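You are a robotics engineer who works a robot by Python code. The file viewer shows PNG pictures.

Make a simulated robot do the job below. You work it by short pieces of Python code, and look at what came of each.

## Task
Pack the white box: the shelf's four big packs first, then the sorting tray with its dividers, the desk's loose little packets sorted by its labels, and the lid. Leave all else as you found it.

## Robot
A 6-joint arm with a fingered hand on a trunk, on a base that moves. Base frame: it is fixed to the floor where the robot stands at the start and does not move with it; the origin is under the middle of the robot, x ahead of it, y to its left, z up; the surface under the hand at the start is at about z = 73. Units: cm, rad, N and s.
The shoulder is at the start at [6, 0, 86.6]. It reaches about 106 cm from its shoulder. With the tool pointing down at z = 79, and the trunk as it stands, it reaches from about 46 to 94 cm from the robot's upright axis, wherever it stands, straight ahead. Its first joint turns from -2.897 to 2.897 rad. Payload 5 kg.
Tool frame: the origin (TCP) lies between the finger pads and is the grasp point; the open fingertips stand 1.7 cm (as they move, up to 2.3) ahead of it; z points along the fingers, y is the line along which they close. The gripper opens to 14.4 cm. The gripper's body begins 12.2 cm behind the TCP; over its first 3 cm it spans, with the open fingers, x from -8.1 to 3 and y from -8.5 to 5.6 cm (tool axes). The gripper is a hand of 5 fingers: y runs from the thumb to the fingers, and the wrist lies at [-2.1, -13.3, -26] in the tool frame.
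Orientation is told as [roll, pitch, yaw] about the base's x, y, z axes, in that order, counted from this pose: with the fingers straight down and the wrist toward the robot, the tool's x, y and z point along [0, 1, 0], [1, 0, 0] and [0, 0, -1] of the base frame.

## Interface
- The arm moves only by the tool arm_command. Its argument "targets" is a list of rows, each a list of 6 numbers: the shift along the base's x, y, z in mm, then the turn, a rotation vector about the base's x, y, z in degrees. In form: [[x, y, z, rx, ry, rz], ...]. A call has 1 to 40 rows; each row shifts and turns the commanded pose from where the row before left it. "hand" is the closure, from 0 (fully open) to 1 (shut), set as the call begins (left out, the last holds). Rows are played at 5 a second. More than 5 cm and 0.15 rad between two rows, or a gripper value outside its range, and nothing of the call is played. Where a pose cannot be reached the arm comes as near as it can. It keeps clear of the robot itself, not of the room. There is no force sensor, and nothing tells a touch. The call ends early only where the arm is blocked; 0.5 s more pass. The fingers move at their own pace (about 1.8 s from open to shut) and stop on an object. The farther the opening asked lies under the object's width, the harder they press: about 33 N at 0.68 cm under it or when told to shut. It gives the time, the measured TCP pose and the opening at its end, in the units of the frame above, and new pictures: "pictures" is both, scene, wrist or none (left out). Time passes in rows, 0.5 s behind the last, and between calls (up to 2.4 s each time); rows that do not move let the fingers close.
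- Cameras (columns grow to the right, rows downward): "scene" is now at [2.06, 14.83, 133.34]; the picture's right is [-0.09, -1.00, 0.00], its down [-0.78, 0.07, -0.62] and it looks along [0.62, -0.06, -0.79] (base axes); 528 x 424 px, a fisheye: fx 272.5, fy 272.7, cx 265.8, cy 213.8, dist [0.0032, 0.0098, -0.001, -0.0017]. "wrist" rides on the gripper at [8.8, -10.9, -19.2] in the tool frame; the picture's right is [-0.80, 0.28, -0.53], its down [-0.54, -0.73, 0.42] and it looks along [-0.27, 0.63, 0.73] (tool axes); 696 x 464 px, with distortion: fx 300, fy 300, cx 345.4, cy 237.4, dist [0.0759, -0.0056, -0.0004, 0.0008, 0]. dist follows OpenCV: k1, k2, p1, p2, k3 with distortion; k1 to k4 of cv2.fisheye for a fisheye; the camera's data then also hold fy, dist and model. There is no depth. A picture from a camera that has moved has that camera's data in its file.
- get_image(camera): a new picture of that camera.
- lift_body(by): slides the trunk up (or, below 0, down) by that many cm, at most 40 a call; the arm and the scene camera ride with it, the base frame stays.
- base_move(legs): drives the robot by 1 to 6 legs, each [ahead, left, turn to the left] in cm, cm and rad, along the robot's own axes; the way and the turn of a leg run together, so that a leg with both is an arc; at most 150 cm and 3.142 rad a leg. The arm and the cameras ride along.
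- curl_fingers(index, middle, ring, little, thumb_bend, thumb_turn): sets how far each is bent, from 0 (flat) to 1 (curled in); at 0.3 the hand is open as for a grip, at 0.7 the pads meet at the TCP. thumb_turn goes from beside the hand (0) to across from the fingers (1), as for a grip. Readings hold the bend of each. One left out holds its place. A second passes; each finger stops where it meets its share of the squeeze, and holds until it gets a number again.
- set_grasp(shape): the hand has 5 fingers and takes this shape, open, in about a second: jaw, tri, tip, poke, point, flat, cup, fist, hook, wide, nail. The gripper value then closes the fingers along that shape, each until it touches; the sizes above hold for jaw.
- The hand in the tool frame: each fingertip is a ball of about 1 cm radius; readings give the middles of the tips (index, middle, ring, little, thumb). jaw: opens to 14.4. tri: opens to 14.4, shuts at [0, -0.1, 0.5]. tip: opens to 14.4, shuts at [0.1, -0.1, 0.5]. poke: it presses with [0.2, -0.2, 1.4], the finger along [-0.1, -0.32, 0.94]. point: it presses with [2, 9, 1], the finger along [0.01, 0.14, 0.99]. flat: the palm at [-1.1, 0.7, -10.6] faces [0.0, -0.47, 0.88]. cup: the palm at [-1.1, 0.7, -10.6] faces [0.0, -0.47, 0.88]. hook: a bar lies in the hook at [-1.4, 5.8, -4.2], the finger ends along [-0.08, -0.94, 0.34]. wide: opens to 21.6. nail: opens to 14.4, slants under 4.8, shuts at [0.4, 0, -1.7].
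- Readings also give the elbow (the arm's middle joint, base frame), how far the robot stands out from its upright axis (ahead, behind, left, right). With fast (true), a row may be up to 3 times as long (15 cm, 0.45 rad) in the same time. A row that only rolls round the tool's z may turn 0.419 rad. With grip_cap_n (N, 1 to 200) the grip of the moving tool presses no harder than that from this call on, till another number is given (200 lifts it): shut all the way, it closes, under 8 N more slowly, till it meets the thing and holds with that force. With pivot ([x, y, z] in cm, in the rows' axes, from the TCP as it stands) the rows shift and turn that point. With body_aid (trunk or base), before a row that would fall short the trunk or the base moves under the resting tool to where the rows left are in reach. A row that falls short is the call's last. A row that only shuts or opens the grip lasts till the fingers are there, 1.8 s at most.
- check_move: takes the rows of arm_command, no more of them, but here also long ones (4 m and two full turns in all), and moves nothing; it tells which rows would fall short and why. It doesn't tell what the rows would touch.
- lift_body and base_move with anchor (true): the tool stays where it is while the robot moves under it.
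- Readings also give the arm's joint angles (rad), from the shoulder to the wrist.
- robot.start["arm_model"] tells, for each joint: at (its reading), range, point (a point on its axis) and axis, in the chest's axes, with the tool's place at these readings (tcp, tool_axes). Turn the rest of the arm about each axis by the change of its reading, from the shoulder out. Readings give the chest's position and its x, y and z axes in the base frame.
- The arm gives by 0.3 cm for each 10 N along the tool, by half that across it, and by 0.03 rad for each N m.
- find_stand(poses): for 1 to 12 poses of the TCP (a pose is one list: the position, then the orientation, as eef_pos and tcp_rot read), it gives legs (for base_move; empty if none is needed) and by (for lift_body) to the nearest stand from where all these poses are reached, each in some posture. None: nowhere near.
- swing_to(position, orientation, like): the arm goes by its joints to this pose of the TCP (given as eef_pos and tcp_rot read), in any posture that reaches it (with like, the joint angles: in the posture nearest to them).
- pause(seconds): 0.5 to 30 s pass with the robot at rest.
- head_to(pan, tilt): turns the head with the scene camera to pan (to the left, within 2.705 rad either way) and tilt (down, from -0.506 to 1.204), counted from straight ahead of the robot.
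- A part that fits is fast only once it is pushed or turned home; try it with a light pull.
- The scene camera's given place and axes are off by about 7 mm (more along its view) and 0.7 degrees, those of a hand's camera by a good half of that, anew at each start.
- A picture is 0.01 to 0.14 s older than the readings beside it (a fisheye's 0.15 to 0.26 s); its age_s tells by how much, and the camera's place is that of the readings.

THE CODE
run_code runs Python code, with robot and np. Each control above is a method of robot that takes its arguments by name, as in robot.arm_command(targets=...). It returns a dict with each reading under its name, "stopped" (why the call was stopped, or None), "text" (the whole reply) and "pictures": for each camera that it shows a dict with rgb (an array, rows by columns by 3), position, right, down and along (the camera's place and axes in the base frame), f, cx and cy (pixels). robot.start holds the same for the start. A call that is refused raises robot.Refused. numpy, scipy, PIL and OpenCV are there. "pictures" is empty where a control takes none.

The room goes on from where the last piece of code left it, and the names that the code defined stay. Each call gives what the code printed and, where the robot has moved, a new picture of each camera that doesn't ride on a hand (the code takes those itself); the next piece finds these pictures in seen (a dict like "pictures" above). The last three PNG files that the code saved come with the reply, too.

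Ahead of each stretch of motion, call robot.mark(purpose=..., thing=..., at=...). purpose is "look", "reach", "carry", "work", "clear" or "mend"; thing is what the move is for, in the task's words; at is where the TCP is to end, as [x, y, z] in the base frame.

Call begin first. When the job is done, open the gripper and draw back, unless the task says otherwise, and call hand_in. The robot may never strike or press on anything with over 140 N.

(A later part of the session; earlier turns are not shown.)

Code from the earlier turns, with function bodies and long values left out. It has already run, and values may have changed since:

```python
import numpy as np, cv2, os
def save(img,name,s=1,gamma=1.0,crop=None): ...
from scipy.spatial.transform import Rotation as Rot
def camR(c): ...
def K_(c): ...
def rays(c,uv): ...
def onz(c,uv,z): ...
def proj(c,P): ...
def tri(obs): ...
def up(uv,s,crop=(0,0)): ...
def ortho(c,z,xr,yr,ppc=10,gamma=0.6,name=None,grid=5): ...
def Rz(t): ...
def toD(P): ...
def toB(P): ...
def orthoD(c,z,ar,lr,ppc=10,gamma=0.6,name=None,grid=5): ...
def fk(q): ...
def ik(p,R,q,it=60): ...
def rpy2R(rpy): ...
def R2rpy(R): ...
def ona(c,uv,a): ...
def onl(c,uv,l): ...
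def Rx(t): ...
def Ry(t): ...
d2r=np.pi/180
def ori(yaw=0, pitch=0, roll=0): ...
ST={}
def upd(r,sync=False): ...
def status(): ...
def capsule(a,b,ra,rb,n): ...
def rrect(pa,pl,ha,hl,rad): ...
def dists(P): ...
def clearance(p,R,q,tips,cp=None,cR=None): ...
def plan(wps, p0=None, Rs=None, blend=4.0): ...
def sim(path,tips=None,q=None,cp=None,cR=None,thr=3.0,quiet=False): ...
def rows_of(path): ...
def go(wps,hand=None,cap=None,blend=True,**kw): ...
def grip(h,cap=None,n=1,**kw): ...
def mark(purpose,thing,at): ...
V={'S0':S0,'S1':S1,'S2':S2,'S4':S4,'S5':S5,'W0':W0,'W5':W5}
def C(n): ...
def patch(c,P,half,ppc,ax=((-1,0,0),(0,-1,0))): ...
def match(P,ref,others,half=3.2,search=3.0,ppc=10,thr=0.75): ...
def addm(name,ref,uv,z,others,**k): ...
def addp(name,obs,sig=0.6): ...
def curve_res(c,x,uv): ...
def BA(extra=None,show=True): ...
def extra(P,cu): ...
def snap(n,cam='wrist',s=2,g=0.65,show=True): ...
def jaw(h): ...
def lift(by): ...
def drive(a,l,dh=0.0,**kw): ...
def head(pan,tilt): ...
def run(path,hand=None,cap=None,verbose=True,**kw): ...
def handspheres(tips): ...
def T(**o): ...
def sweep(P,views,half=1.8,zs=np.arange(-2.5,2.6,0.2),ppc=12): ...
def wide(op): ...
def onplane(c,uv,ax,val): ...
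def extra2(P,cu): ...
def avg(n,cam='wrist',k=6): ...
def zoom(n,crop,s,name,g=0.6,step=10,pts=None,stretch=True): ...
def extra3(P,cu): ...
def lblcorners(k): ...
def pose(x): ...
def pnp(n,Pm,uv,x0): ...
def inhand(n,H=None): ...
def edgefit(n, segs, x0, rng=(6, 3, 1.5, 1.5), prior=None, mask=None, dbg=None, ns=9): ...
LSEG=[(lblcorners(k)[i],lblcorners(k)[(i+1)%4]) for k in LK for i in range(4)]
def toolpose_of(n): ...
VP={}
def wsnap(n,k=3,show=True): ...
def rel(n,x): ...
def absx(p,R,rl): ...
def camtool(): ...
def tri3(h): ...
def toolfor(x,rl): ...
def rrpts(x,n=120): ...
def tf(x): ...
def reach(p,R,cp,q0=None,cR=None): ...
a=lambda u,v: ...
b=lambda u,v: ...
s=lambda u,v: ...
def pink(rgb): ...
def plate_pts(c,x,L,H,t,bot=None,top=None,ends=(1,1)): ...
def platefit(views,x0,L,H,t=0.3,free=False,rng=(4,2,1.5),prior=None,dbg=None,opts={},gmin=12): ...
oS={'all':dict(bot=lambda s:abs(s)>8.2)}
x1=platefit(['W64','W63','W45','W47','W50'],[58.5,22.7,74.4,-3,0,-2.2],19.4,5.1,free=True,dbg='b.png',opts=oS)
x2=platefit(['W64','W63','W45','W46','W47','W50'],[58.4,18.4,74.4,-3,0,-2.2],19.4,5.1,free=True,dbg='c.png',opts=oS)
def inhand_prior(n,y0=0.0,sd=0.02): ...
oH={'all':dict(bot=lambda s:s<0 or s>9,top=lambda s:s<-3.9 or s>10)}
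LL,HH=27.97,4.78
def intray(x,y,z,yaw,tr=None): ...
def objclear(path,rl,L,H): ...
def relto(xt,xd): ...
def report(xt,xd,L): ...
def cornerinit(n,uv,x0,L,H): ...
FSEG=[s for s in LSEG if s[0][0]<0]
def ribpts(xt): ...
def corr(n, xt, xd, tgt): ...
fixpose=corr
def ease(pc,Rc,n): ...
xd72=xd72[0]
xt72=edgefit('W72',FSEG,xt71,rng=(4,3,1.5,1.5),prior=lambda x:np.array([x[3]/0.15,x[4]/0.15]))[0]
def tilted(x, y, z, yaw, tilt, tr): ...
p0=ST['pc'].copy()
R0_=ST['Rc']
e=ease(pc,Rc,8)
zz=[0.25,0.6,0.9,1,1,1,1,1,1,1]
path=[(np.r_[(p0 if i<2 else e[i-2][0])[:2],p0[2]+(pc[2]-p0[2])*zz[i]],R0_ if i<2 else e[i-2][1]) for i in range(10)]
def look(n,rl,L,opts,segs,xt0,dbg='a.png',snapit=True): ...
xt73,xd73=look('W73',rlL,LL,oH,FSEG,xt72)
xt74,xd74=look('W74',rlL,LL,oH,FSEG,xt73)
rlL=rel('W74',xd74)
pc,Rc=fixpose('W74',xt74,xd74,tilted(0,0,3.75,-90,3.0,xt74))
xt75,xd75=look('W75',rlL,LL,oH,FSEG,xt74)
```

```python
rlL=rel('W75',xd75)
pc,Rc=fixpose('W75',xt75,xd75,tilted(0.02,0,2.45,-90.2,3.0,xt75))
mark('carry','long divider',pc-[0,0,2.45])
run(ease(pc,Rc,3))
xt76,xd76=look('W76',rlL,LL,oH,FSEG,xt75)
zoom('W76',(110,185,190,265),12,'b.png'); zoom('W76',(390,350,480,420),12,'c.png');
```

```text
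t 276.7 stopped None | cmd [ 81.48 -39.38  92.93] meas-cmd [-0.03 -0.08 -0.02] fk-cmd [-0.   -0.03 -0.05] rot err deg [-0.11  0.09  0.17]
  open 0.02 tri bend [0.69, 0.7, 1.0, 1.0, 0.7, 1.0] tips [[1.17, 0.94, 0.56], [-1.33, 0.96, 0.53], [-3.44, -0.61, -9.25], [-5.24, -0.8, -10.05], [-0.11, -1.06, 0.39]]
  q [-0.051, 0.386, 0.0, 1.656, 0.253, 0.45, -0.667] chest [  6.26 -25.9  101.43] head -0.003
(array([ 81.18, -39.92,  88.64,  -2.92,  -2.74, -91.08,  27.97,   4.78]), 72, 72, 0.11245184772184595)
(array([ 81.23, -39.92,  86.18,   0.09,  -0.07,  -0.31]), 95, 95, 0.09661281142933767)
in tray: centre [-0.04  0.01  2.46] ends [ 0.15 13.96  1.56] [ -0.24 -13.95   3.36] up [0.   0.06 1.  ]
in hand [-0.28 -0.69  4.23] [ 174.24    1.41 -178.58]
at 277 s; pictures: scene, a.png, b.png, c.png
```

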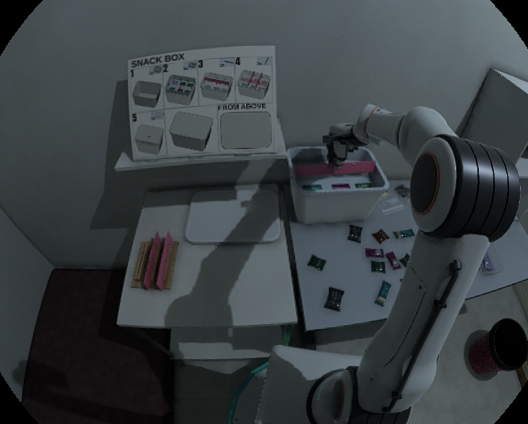

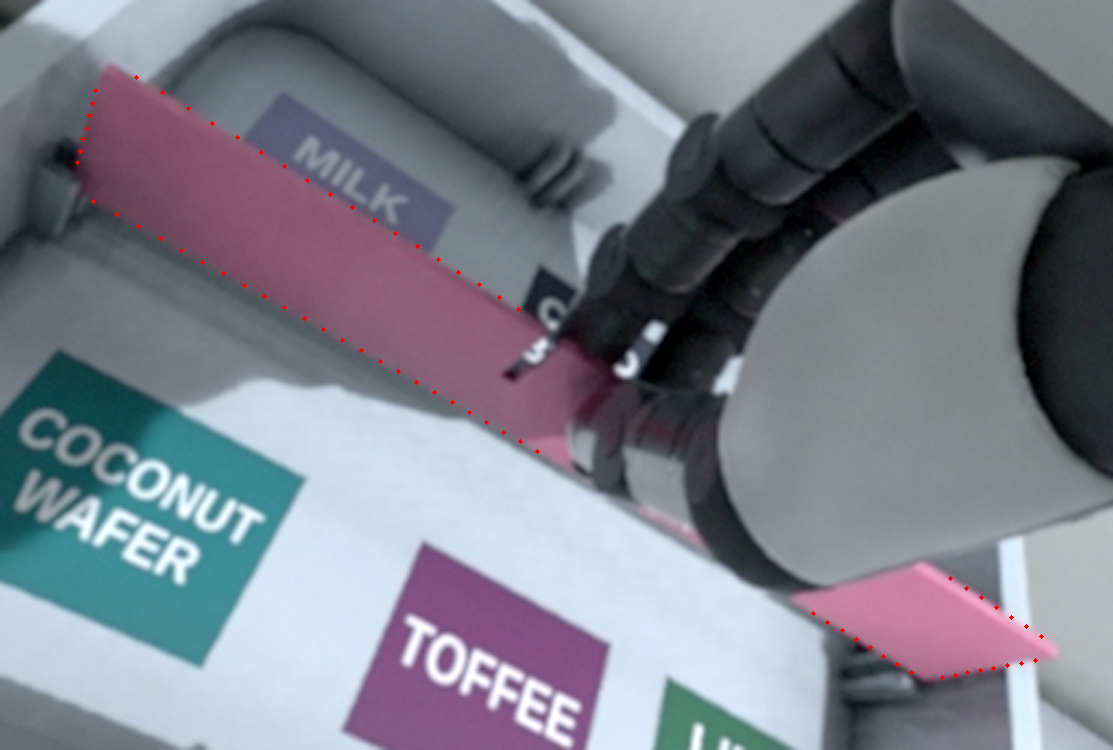

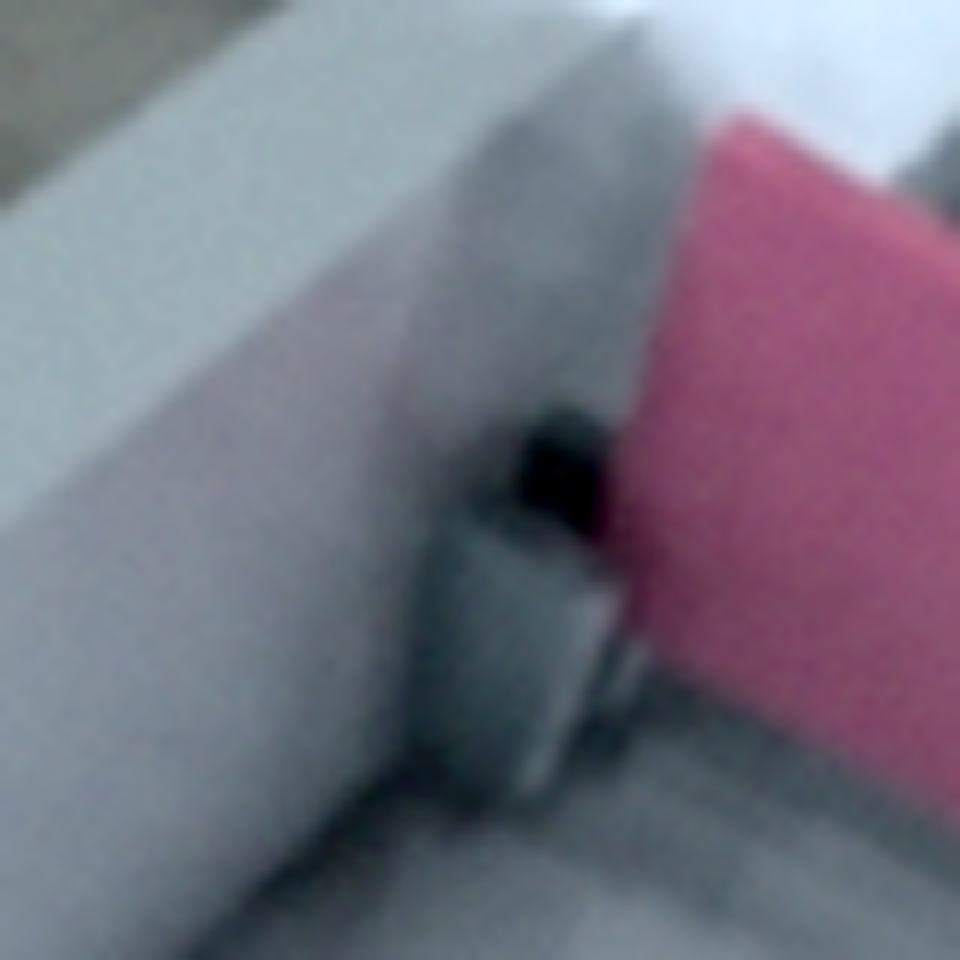

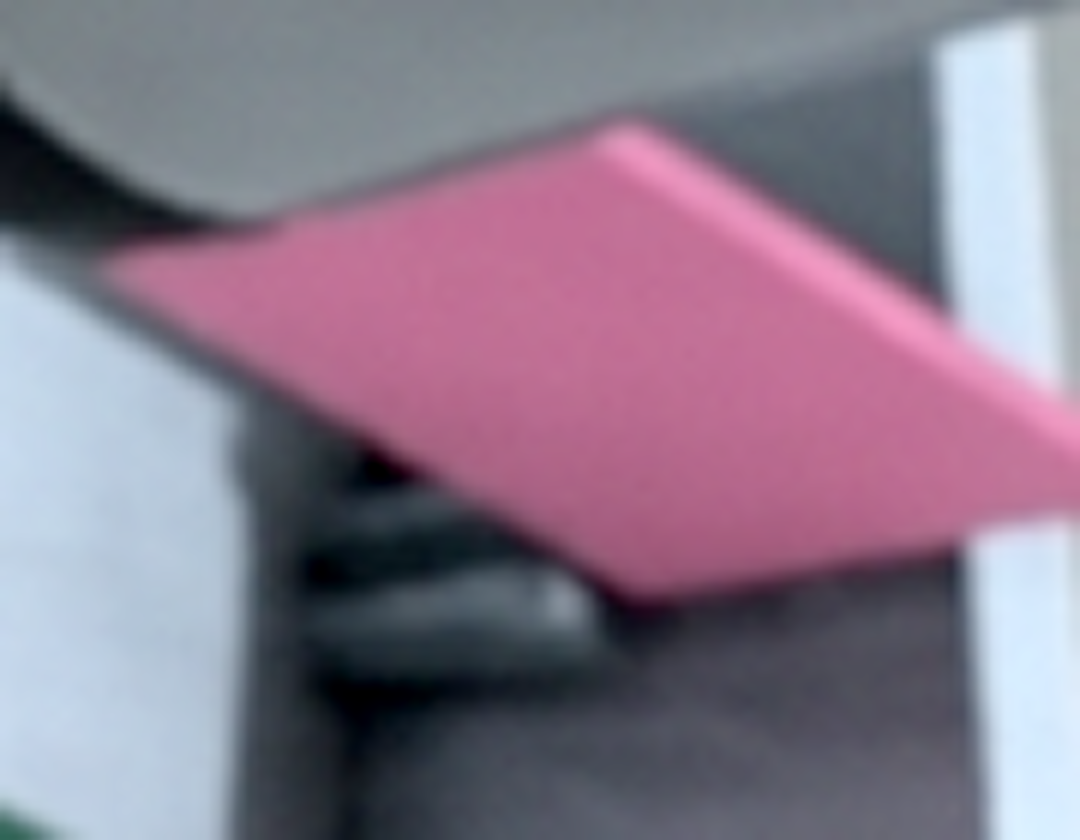

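```python
rlL=rel('W76',xd76)
pc,Rc=fixpose('W76',xt76,xd76,tilted(0.08,0.03,2.3,-90.1,3.0,xt76))
pc2,Rc2=fixpose('W76',xt76,xd76,tilted(0.08,0.0,1.3,-90.1,0,xt76))
path=[(pc,Rc)]+plan([(pc2,Rc2,0.4)],p0=pc,Rs=Rc,blend=0)
print(len(path))
run(path)
xt77,xd77=look('W77',rlL,LL,oH,FSEG,xt76)
zoom('W77',(110,185,190,265),12,'b.png'); zoom('W77',(390,350,480,420),12,'c.png');
```

```text
5
t 278.1 stopped None | cmd [ 81.58 -39.66  91.78] meas-cmd [-0.05 -0.07  0.02] fk-cmd [-0.01 -0.13 -0.03] rot err deg [ 0.26  0.11 -0.01]
  open 0.02 tri bend [0.69, 0.7, 1.0, 1.0, 0.7, 1.0] tips [[1.17, 0.94, 0.56], [-1.33, 0.96, 0.53], [-3.44, -0.61, -9.25], [-5.24, -0.8, -10.05], [-0.11, -1.06, 0.39]]
  q [-0.012, 0.415, 0.0, 1.649, 0.449, 0.48, -0.85] chest [  6.27 -25.91 101.42] head -0.003
(array([ 81.2 , -39.89,  87.39,  -0.23,   0.9 , -90.66,  27.97,   4.78]), 69, 71, 0.08332624507223445)
(array([ 81.22, -39.93,  86.02,   0.09,  -0.06,  -0.29]), 94, 94, 0.09973280481442184)
in tray: centre [-0.02  0.04  1.37] ends [ 0.08 14.02  1.45] [ -0.11 -13.95   1.29] up [ 0.01 -0.01  1.  ]
in hand [-0.29 -0.78  4.34] [ 173.48    1.45 -178.52]
at 278 s; pictures: scene, a.png, b.png, c.png
```

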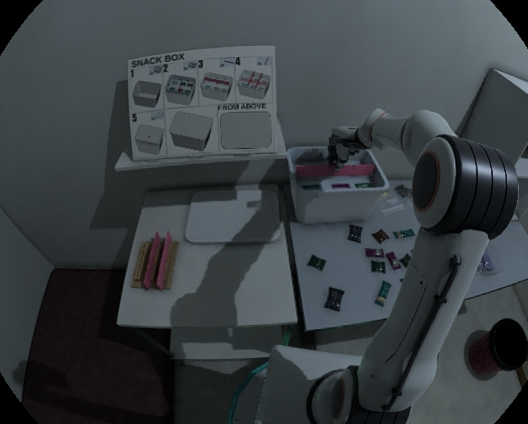

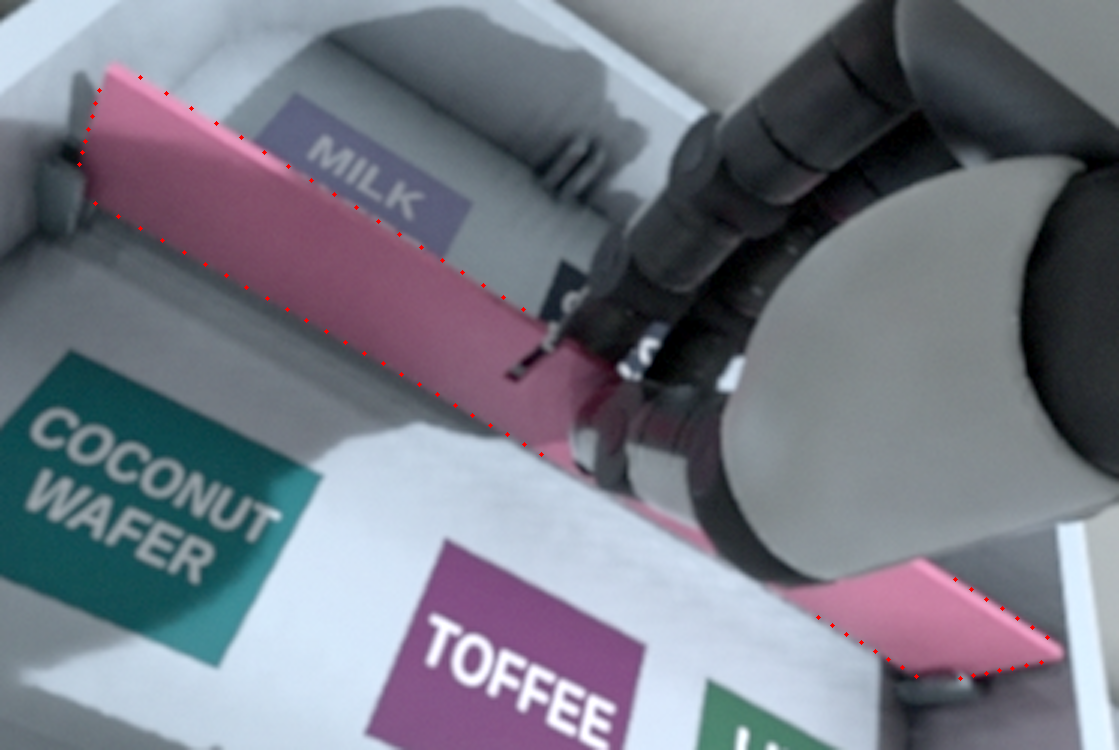

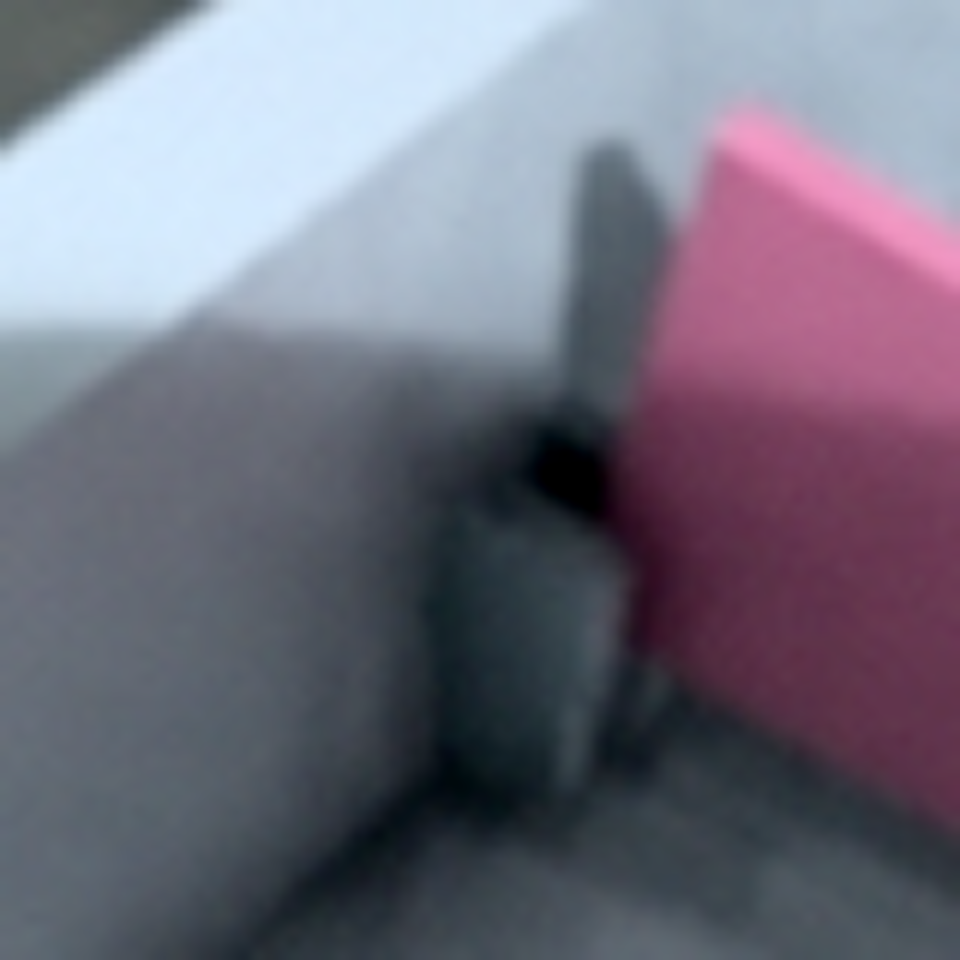

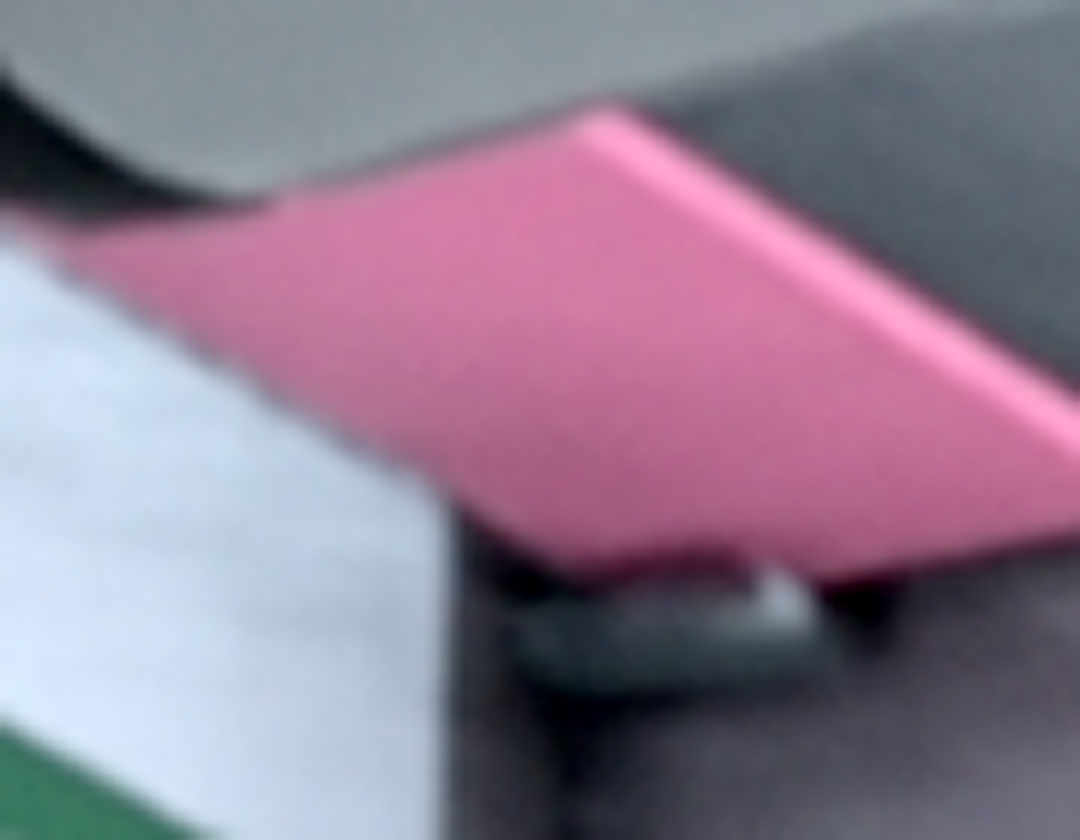

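```python
rlL=rel('W77',xd77)
pc,Rc=fixpose('W77',xt77,xd77,tilted(0.02,0.04,-0.25,-90.3,0,xt77))
run(plan([(pc,Rc,0.45)],blend=0))
oH2={'all':dict(bot=lambda s:-12.6<s<0 or 9<s<12.6,top=lambda s:s<-3.9 or s>10)}
look.need=55
xt78,xd78=look('W78',rlL,LL,oH2,FSEG,xt77)
```

```text
t 279.2 stopped None | cmd [ 81.56 -39.63  90.17] meas-cmd [ 0.   -0.13  0.44] fk-cmd [-0.01 -0.11  0.32] rot err deg [-0.07 -0.04 -0.21]
  open 0.02 tri bend [0.69, 0.7, 1.0, 1.0, 0.7, 1.0] tips [[1.31, 0.9, 0.59], [-1.33, 0.92, 0.64], [-3.44, -0.61, -9.25], [-5.24, -0.8, -10.05], [0.07, -0.99, 0.32]]
  q [-0.016, 0.421, 0.0, 1.681, 0.524, 0.421, -0.904] chest [  6.23 -25.9  101.44] head -0.003
(array([ 81.26, -40.11,  86.23,  -0.32,   0.14, -90.48,  27.97,   4.78]), 46, 46, 0.08391188918648498)
(array([ 81.24, -39.9 ,  86.12,   0.15,  -0.07,  -0.42]), 93, 94, 0.09481716321572176)
in tray: centre [ 0.02 -0.21  0.11] ends [ 0.04 13.78  0.04] [  0.01 -14.19   0.17] up [0.01 0.   1.  ]
in hand [-0.42 -0.82  4.31] [ 172.97    1.29 -178.81]
at 279 s; pictures: scene, a.png
```

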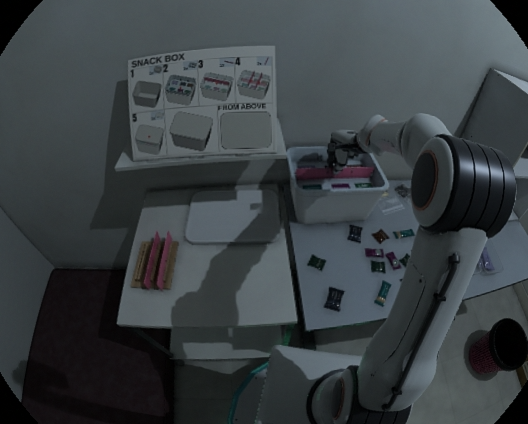

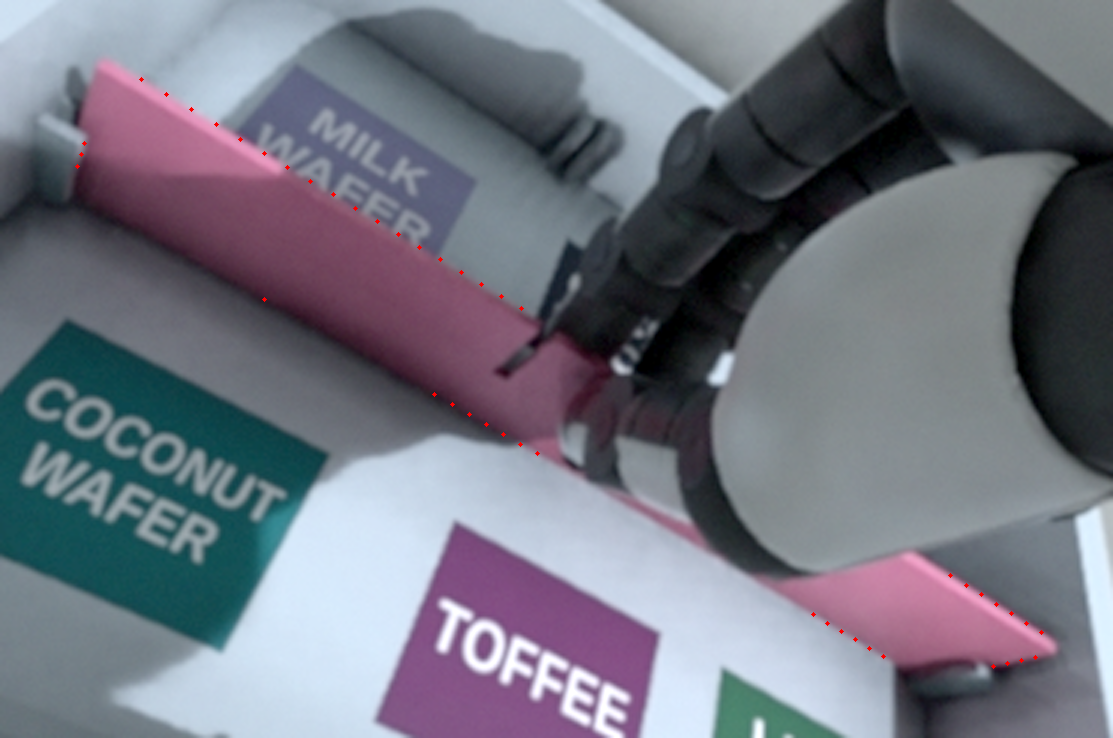

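```python
TR=np.r_[81.24,-39.91,86.14,0,0,-0.29]
pr=lambda y:np.array([(y[4])/0.2])
for nm,x in(('d1',x1),('d2',x2)):
    o=platefit(['W66','W65','W64','W63','W45','W47','W50'],x[0][:6],19.3,HH,free=True,opts=oS,prior=lambda y:np.array([y[4]/0.2,(y[7]-HH)/0.01])); print(nm,o[:4])
    p,R=pose(o[0]); print('   grip point',p+R@np.array([-3.3,0,3.3]),'top',p+R@np.array([-3.3,0,HH]))
    o=platefit(['W66','W65'],o[0][:6],o[0][6],HH,opts=oS,prior=lambda y:np.array([y[4]/0.2,(y[2]-o[0][2])/0.05])); print(nm,o[:4])
    p,R=pose(o[0]); print('   grip point',p+R@np.array([-3.3,0,3.3]))
p0=ST['pc'].copy()
G1=np.array([55.1,23.1,78.3])
path=plan([(p0+[0,0,0.3],None,0.3),(p0+[-0.5,0,6],None,3.0),((68,-35,98),ori(15),4.5),((58,-12,96),ori(50),4.5),((55.1,22,86),ori(86),4.5),((55.1,23.1,82.5),ori(87.8),2.5),(G1,None,1.4)])
sim(path,tips=tri3(0.868))
```

```text
d1 (array([58.31, 22.79, 75.08, -2.23,  0.02, -2.31, 18.99,  4.77]), 200, 216, 0.2588527884283487)
   grip point [55.01 23.06 78.37] top [55.01 23.11 79.85]
d1 (array([58.31, 22.58, 75.04, -4.25, -0.06, -3.14, 18.99,  4.78]), 25, 25, 0.2838920162053592)
   grip point [55.02 23.   78.33]
d2 (array([58.12, 18.45, 75.02, -2.85,  0.47, -2.23, 19.11,  4.79]), 166, 174, 0.2473076486739111)
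   grip point [54.86 18.74 78.34] top [54.87 18.81 79.82]
d2 (array([58.13, 18.21, 75.02, -5.96,  0.04, -3.08, 19.11,  4.78]), 18, 20, 0.12494877611715235)
   grip point [54.85 18.73 78.3 ]
rows 26 ikerr 0.00 qend [-0.98  0.64  1.63  0.71  0.71 -1.71] margin [1.88 1.39 0.45 2.15 2.02 1.29] maxdq 0.10 min|q6| 0.42
   close: []
at 279 s; pictures: none, as the robot has not moved
```

```python
G1=np.array([55.1,23.1,78.25])
path=plan([(p0+[0,0,0.4],None,0.3),(p0+[-0.5,0,6],None,3.0),((68,-35,98),ori(15),4.5),((58,-12,96),ori(50),4.5),((55.1,22,86),ori(86),4.5),((55.1,23.1,82.5),ori(87.8),2.5),(G1,None,1.4)])
mark('clear','long divider',path[4][0])
run(path[:5],hand=0.868,verbose=False); print(path[4][0])
wsnap('W79')
mark('reach','short divider',G1)
run(path[5:])
wsnap('W80',show=False); zoom('W80',(100,150,500,464),3,'b.png');
```

```text
[ 77.93 -38.51  96.55]
t 287.6 stopped None | cmd [55.1  23.1  78.25] meas-cmd [-0.12 -0.08  0.21] fk-cmd [-0.11  0.13  0.24] rot err deg [-0.33  0.41  0.13]
  open 1.89 tri bend [0.65, 0.65, 0.95, 0.96, 0.65, 1.0] tips [[1.31, 1.87, 0.61], [-1.33, 1.9, 0.56], [-3.48, -1.03, -7.9], [-5.13, -1.23, -8.82], [0.01, -2.1, 0.43]]
  q [-0.981, 0.635, 0.0, 1.627, 0.709, 0.716, -1.705] chest [  6.2  -25.55 101.59] head -0.003
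at 288 s; pictures: scene, W79.png, b.png
```

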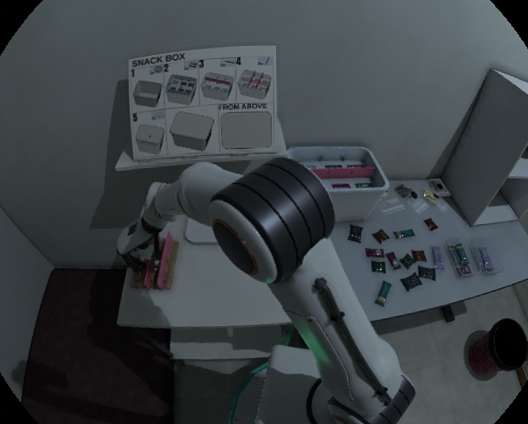

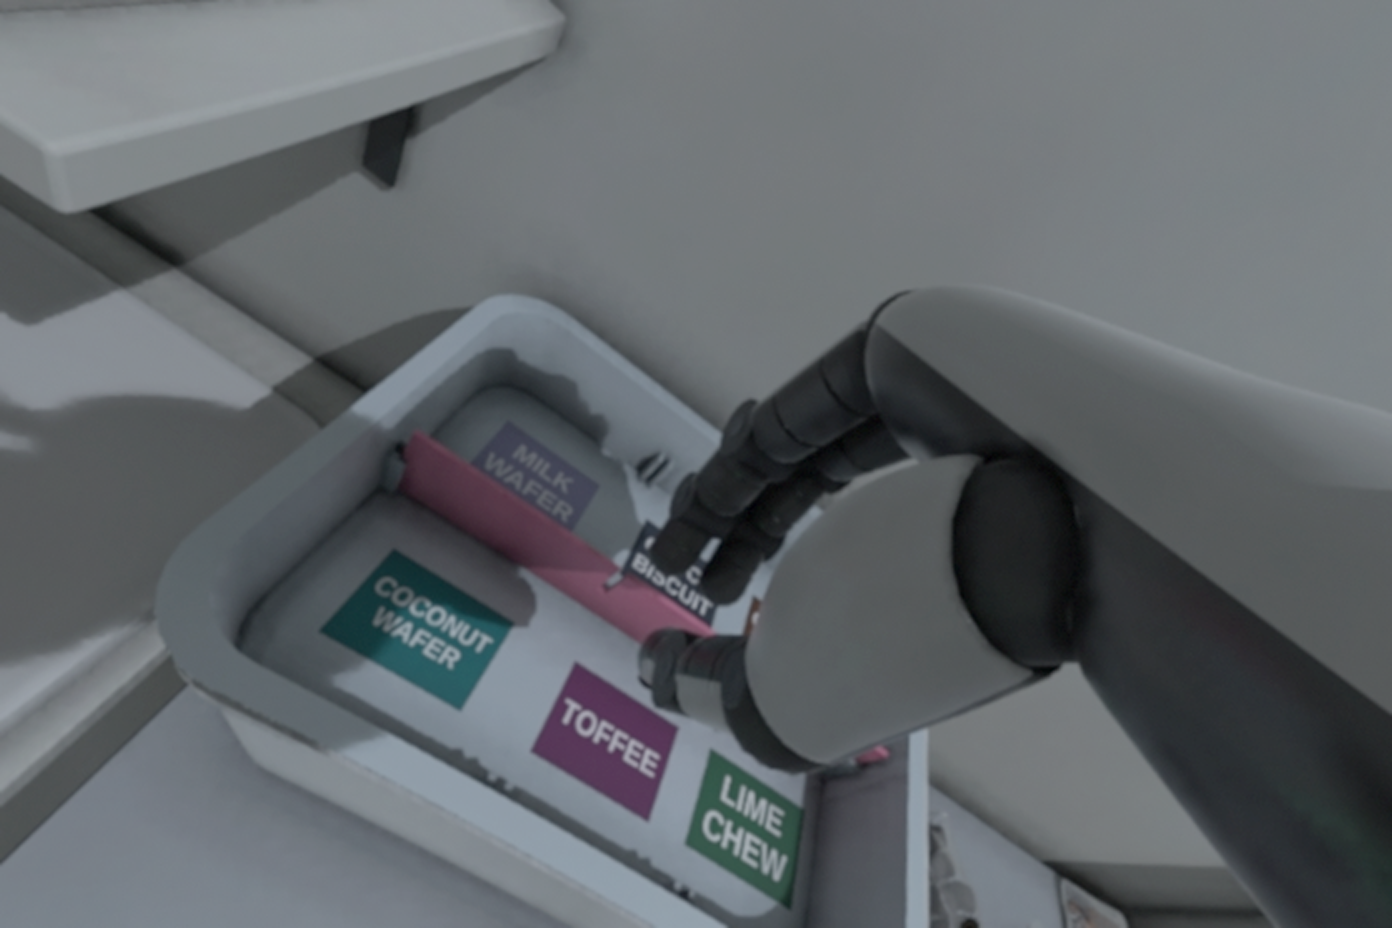

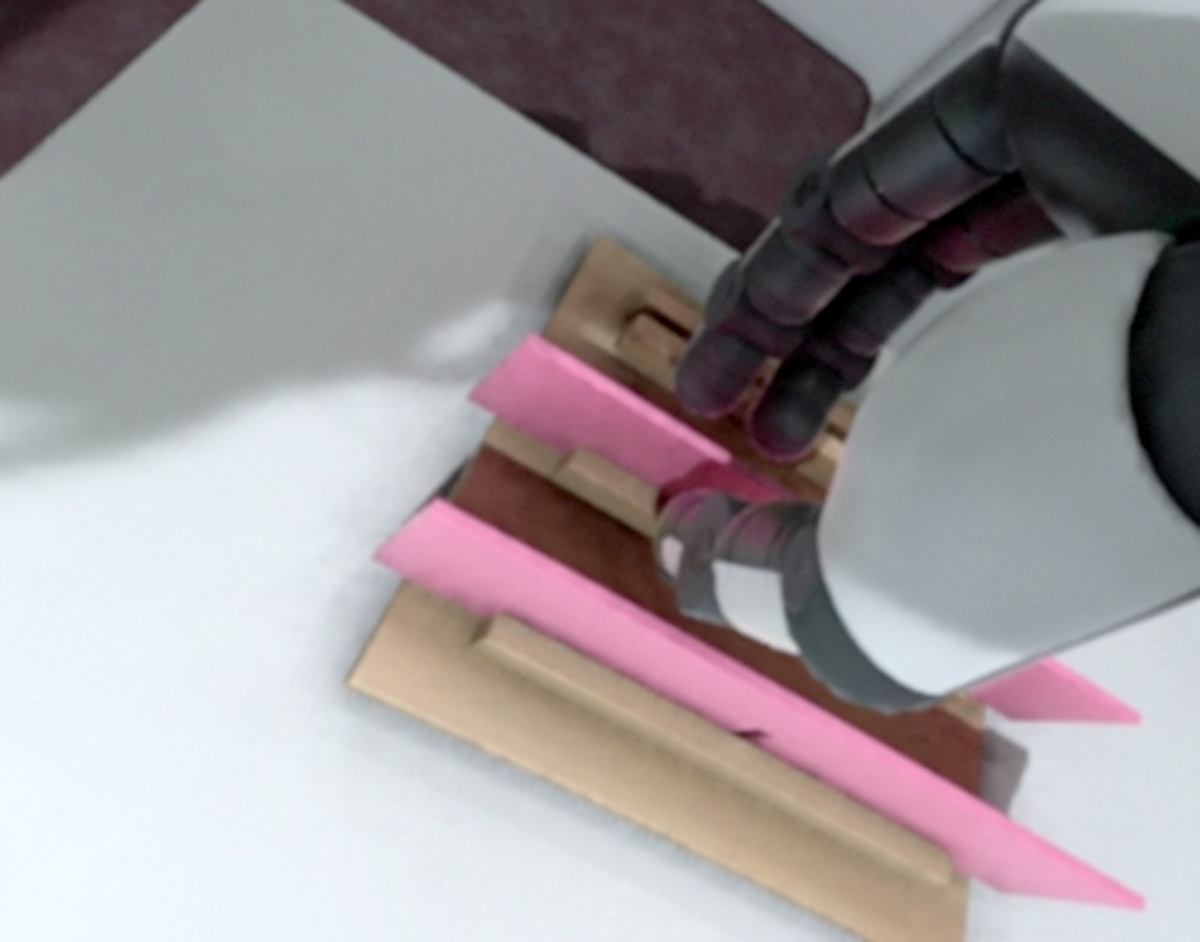

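```python
o80={'all':dict(bot=lambda s:abs(s)>8.2,top=lambda s:s<-3.5 or s>6.5)}
for L_ in (19.0,19.4):
    o=platefit(['W80'],[58.3,22.8,74.6,-3,0,-2.3],L_,HH,opts=o80,rng=(8,5,3,1.5),prior=lambda y:np.array([y[4]/0.3]),dbg='a.png'); print(o)
    r_=rel('W80',o[0]); print('in hand',r_[0],Rot.from_matrix(r_[1]).as_euler('xyz',degrees=True), 'top at tool x=0', r_[0]+r_[1]@np.array([-3.3,0,HH]))
    o=platefit(['W80'],[58.1,18.4,74.6,-3,0,-2.3],L_,HH,opts=oS,rng=(8,5,3,1.5),prior=lambda y:np.array([y[4]/0.3]),dbg='b.png'); print(o)
print(C('W80')['position'], ST['p'], V['W80']['age_s'])
```

```text
(array([58.27, 22.5 , 74.79,  4.44, -0.22, -3.25, 19.  ,  4.78]), 43, 43, 0.09366840602774162, array([0.02, 0.03, 0.06, 0.21, 0.22, 0.12, 0.  , 0.  ]))
in hand [-3.33 -0.38  3.65] [-175.2     0.49 -178.81] top at tool x=0 [ 0.01 -0.71 -1.08]
(array([58.07, 18.15, 74.74,  0.61, -0.36, -3.2 , 19.  ,  4.78]), 71, 71, 0.09507104040927088, array([0.02, 0.02, 0.07, 0.15, 0.23, 0.08, 0.  , 0.  ]))
(array([58.52, 22.66, 74.41,  3.99, -0.11, -3.2 , 19.4 ,  4.78]), 44, 44, 0.09103373813182836, array([0.02, 0.03, 0.06, 0.2 , 0.22, 0.12, 0.  , 0.  ]))
in hand [-3.58 -0.21  4.02] [-175.66    0.39 -178.87] top at tool x=0 [-0.24 -0.5  -0.72]
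(array([58.31, 18.24, 74.37,  0.27, -0.27, -3.17, 19.4 ,  4.78]), 71, 71, 0.0918817035833115, array([0.02, 0.02, 0.06, 0.15, 0.22, 0.08, 0.  , 0.  ]))
[45.95 12.97 97.16] [54.98 23.02 78.46] 0.048
at 288 s; pictures: a.png, b.png
```

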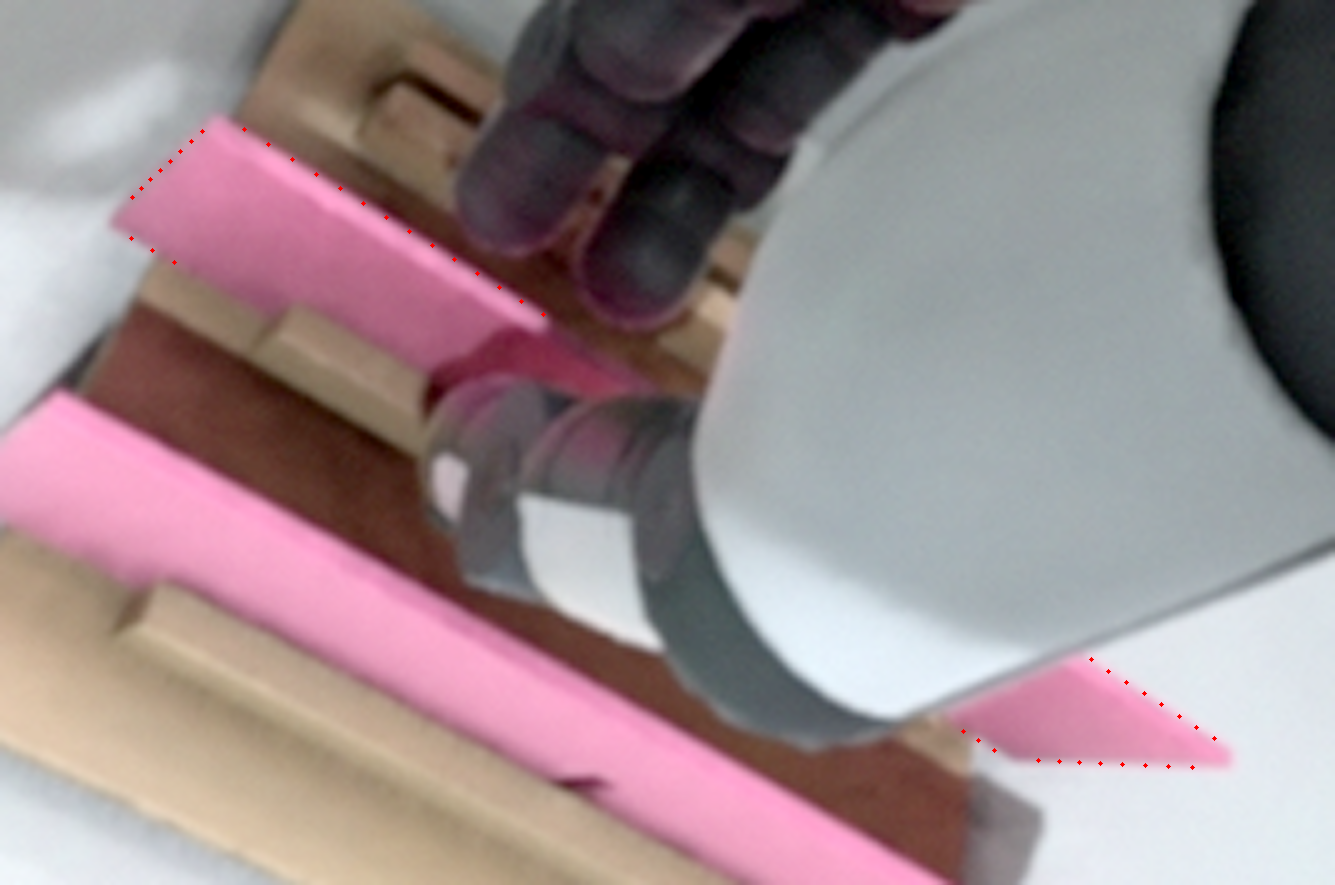

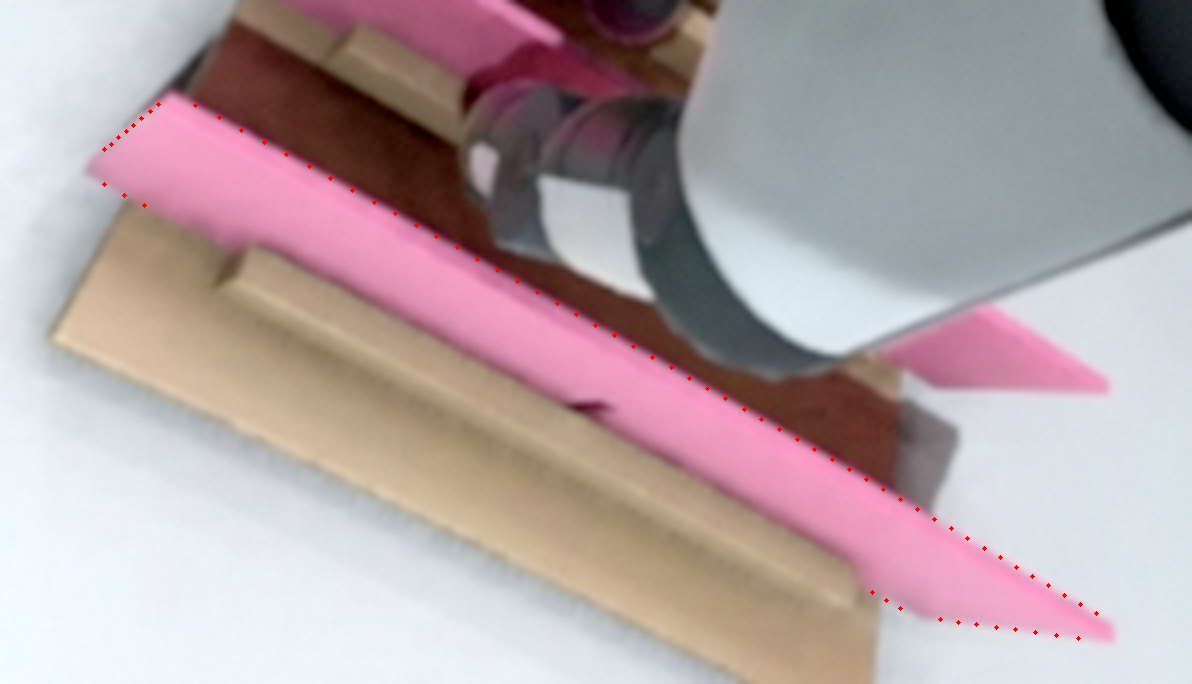

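```python
LS=19.3
rlS=(np.array([-3.5,-0.5,3.9]),Rot.from_euler('xyz',[175.5,0.4,-179],degrees=True).as_matrix())
ph,Rh=toolfor(intray(0,3.07,6.8,0),rlS); print(ph)
G1b=G1+[0,-0.1,-0.15]
lifted=plan([(G1b+[0,0,2.5],None,1.2),(G1b+[0,-1,9],None,3.5),((57,-15,98),None,4.5),((67,-35,98.5),Rh,4.5),(ph,Rh,3.0)],p0=G1b)
sim(lifted,tips=tri3(1)); objclear(lifted,rlS,LS,HH)
```

```text
[ 77.78 -36.69  96.89]
rows 23 ikerr 0.00 qend [ 0.06  0.98  0.59 -0.13  2.28 -2.67] margin [1.88 1.08 0.55 2.14 0.59 0.32] maxdq 0.19 min|q6| 0.71
   close: []
   object close: {'cart': (1.6, 0), 'ledge': (1.7, 14), 'box': (1.4, 21), 'wall': (3.3, 22)}
at 288 s; pictures: none, as the robot has not moved
```

```python
lifted=plan([(G1b+[0,0,2.5],None,1.2),(G1b+[0,-1,9],None,3.5),((55,-21,97),None,4.5),((65,-36,98),Rh,4.5),(ph,Rh,3.0)],p0=G1b)
sim(lifted,tips=tri3(1)); objclear(lifted,rlS,LS,HH)
mark('reach','short divider',G1b)
run([(G1b,ST['Rc'])]*5,hand=1.0,cap=9)
mark('carry','short divider',ph-[0,0,6.8])
run(lifted)
oHS={'all':dict(bot=lambda s:s<-4 or s>6,top=lambda s:s<-5.5 or s>7)}
look.need=30
wsnap('W81')
```

```text
rows 24 ikerr 0.00 qend [ 0.06  0.98  0.59 -0.13  2.28 -2.67] margin [1.88 1.08 0.55 2.14 0.59 0.3 ] maxdq 0.19 min|q6| 0.71
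   close: []
   object close: {'cart': (1.6, 0), 'box': (1.3, 21), 'wall': (3.3, 23)}
t 289.1 stopped None | cmd [55.1 23.  78.1] meas-cmd [-0.05  0.11  0.11] fk-cmd [-0.02  0.11  0.22] rot err deg [-0.21  0.41  0.02]
  open 0.02 tri bend [0.7, 0.7, 0.98, 0.99, 0.69, 1.0] tips [[1.26, 0.8, 0.62], [-1.2, 0.92, 0.52], [-3.58, -1.05, -8.46], [-5.13, -0.97, -9.27], [0.14, -1.2, 0.35]]
  q [-0.979, 0.637, 0.0, 1.628, 0.712, 0.714, -1.71] chest [  6.2  -25.55 101.58] head -0.003
t 294.5 stopped None | cmd [ 77.78 -36.69  96.89] meas-cmd [-0.02  0.03  0.18] fk-cmd [-0.18 -0.21  0.25] rot err deg [-0.21  0.48 -0.1 ]
  open 0.03 tri bend [0.7, 0.7, 1.0, 1.0, 0.69, 1.0] tips [[1.2, 0.83, 0.61], [-1.3, 0.94, 0.57], [-3.51, -0.64, -9.29], [-5.26, -0.69, -10.0], [-0.04, -1.25, 0.35]]
  q [0.054, 0.977, 0.0, 0.592, -0.143, 2.283, -2.662] chest [  6.23 -25.99 101.6 ] head -0.003
at 294 s; pictures: scene, W81.png
```

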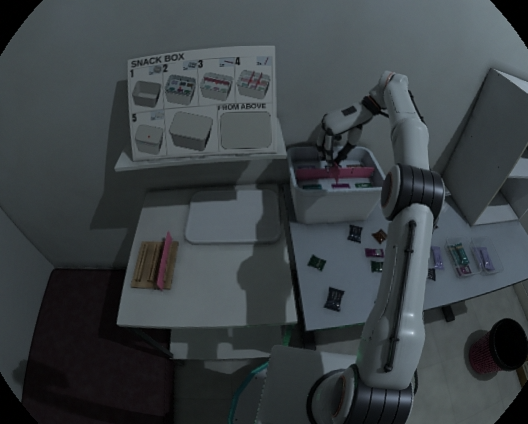

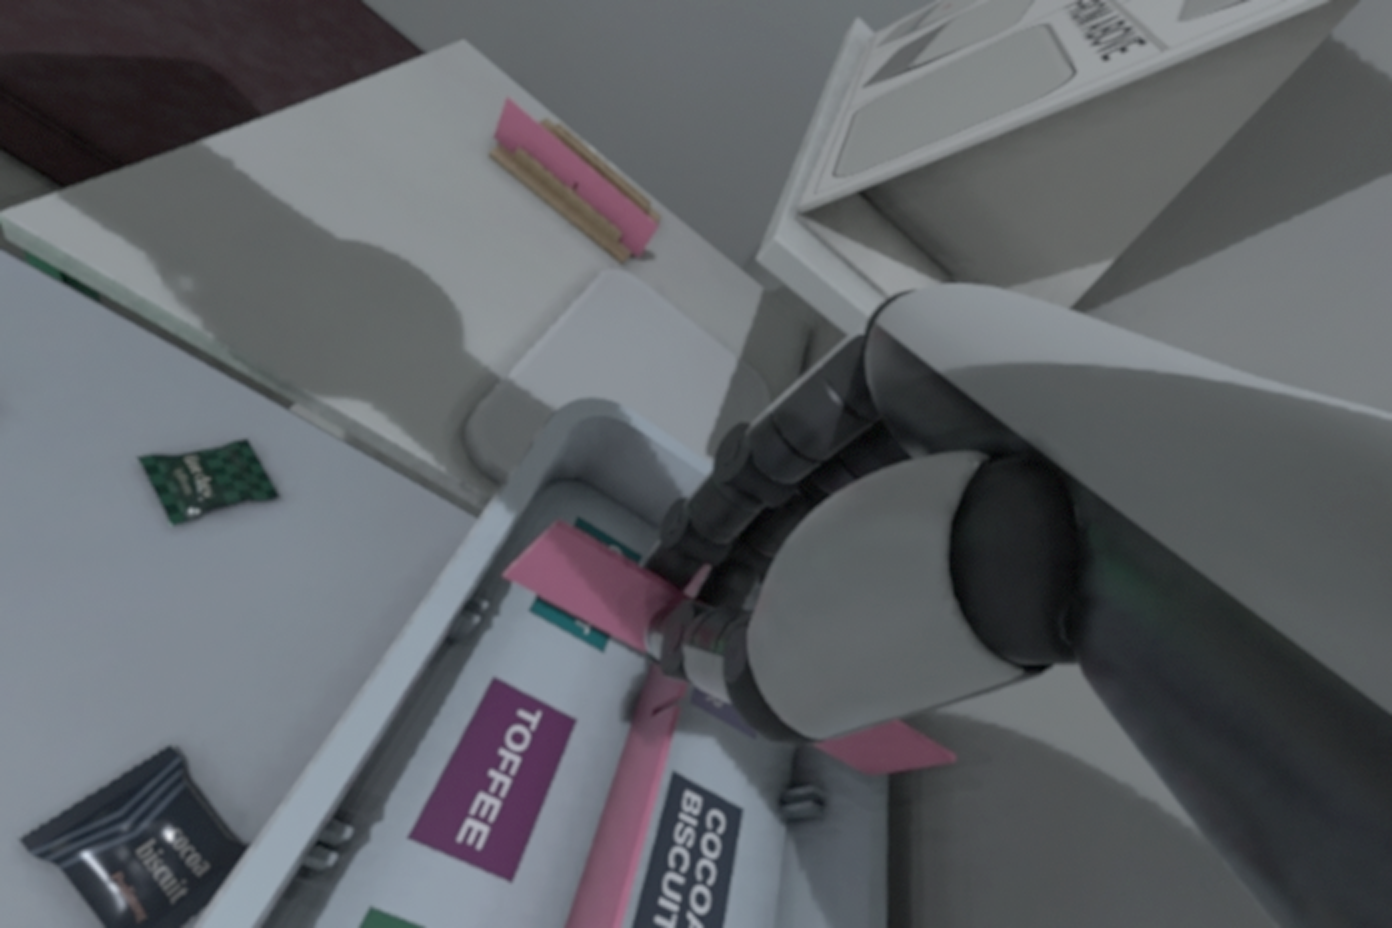

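```python
HANDPOLY=(np.array([(905,285),(862,330),(720,425),(655,510),(635,570),(640,655),(700,700),(780,750),(830,748),(1080,680),(1275,928),(1392,928),(1392,400),(990,280)])/2).astype(np.int32)
def traymask(n):
    im=V[n]['rgb'].astype(np.float32); pk=(im[...,0]-im[...,1]>12)&(im[...,0]-im[...,2]>8)&(im[...,0]<1.9*im[...,1]+25)&(im[...,0]>im[...,2]*1.12)&(im[...,2]>im[...,1])
    m=cv2.morphologyEx(pk.astype(np.uint8),cv2.MORPH_OPEN,np.ones((3,3),np.uint8)); cv2.fillPoly(m,[HANDPOLY],1)
    return cv2.dilate(m,np.ones((9,9),np.uint8))==0
def trayfit(n,x0,dbg=None):
    return edgefit(n,LSEG,x0,rng=(4,3,1.5,1.5),prior=lambda x:np.array([x[3]/0.25,x[4]/0.25]),mask=traymask(n),dbg=dbg)
xt81=trayfit('W81',TR,'b.png'); print(xt81); xt81=xt81[0]
x0=cornerinit('W81',up([(558,522),(502,575),(958,760),(868,774)],2),absx(ST['p'],ST['R'],rlS),LS,HH)
o=platefit(['W81'],x0,LS,HH,free=True,rng=(3,2,1.5),opts=oHS,dbg='a.png',gmin=8,prior=inhand_prior('W81',-0.22-0.12)); print(o); report(xt81,o[0],o[0][6])
r_=rel('W81',o[0]); print('in hand',r_[0],Rot.from_matrix(r_[1]).as_euler('xyz',degrees=True))
p,R=pose(xt81)
P=[[e*x,3.07+s_*0.25,z] for e in(1,-1) for s_ in(1,-1) for x,z in((9.5,0),(9.5,2.5),(10.3,2.5))]+[[0,3.07+s_*0.25,z] for s_ in(1,-1) for z in(2.4,4.78)]
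u=proj(C('W81'),p+np.array(P)@R.T); zoom('W81',(200,270,430,430),6,'c.png',pts=u);
```

```text
(array([ 81.34, -40.19,  86.01,  -0.08,   0.17,  -0.26]), 69, 71, 0.06328423655132365)
(array([ 81.41, -36.84,  92.54,  -0.88,   3.05,   2.85,  20.14,   4.78]), 55, 57, 0.1160033138421018, array([0.04, 0.04, 0.07, 0.57, 0.37, 0.25, 0.13, 0.08]))
in tray: centre [0.03 3.34 6.53] ends [-10.01   2.79   7.04] [10.08  3.88  6.02] up [0.05 0.02 1.  ]
in hand [-3.72 -0.55  4.45] [174.87  -2.43 177.98]
at 294 s; pictures: b.png, a.png, c.png
```

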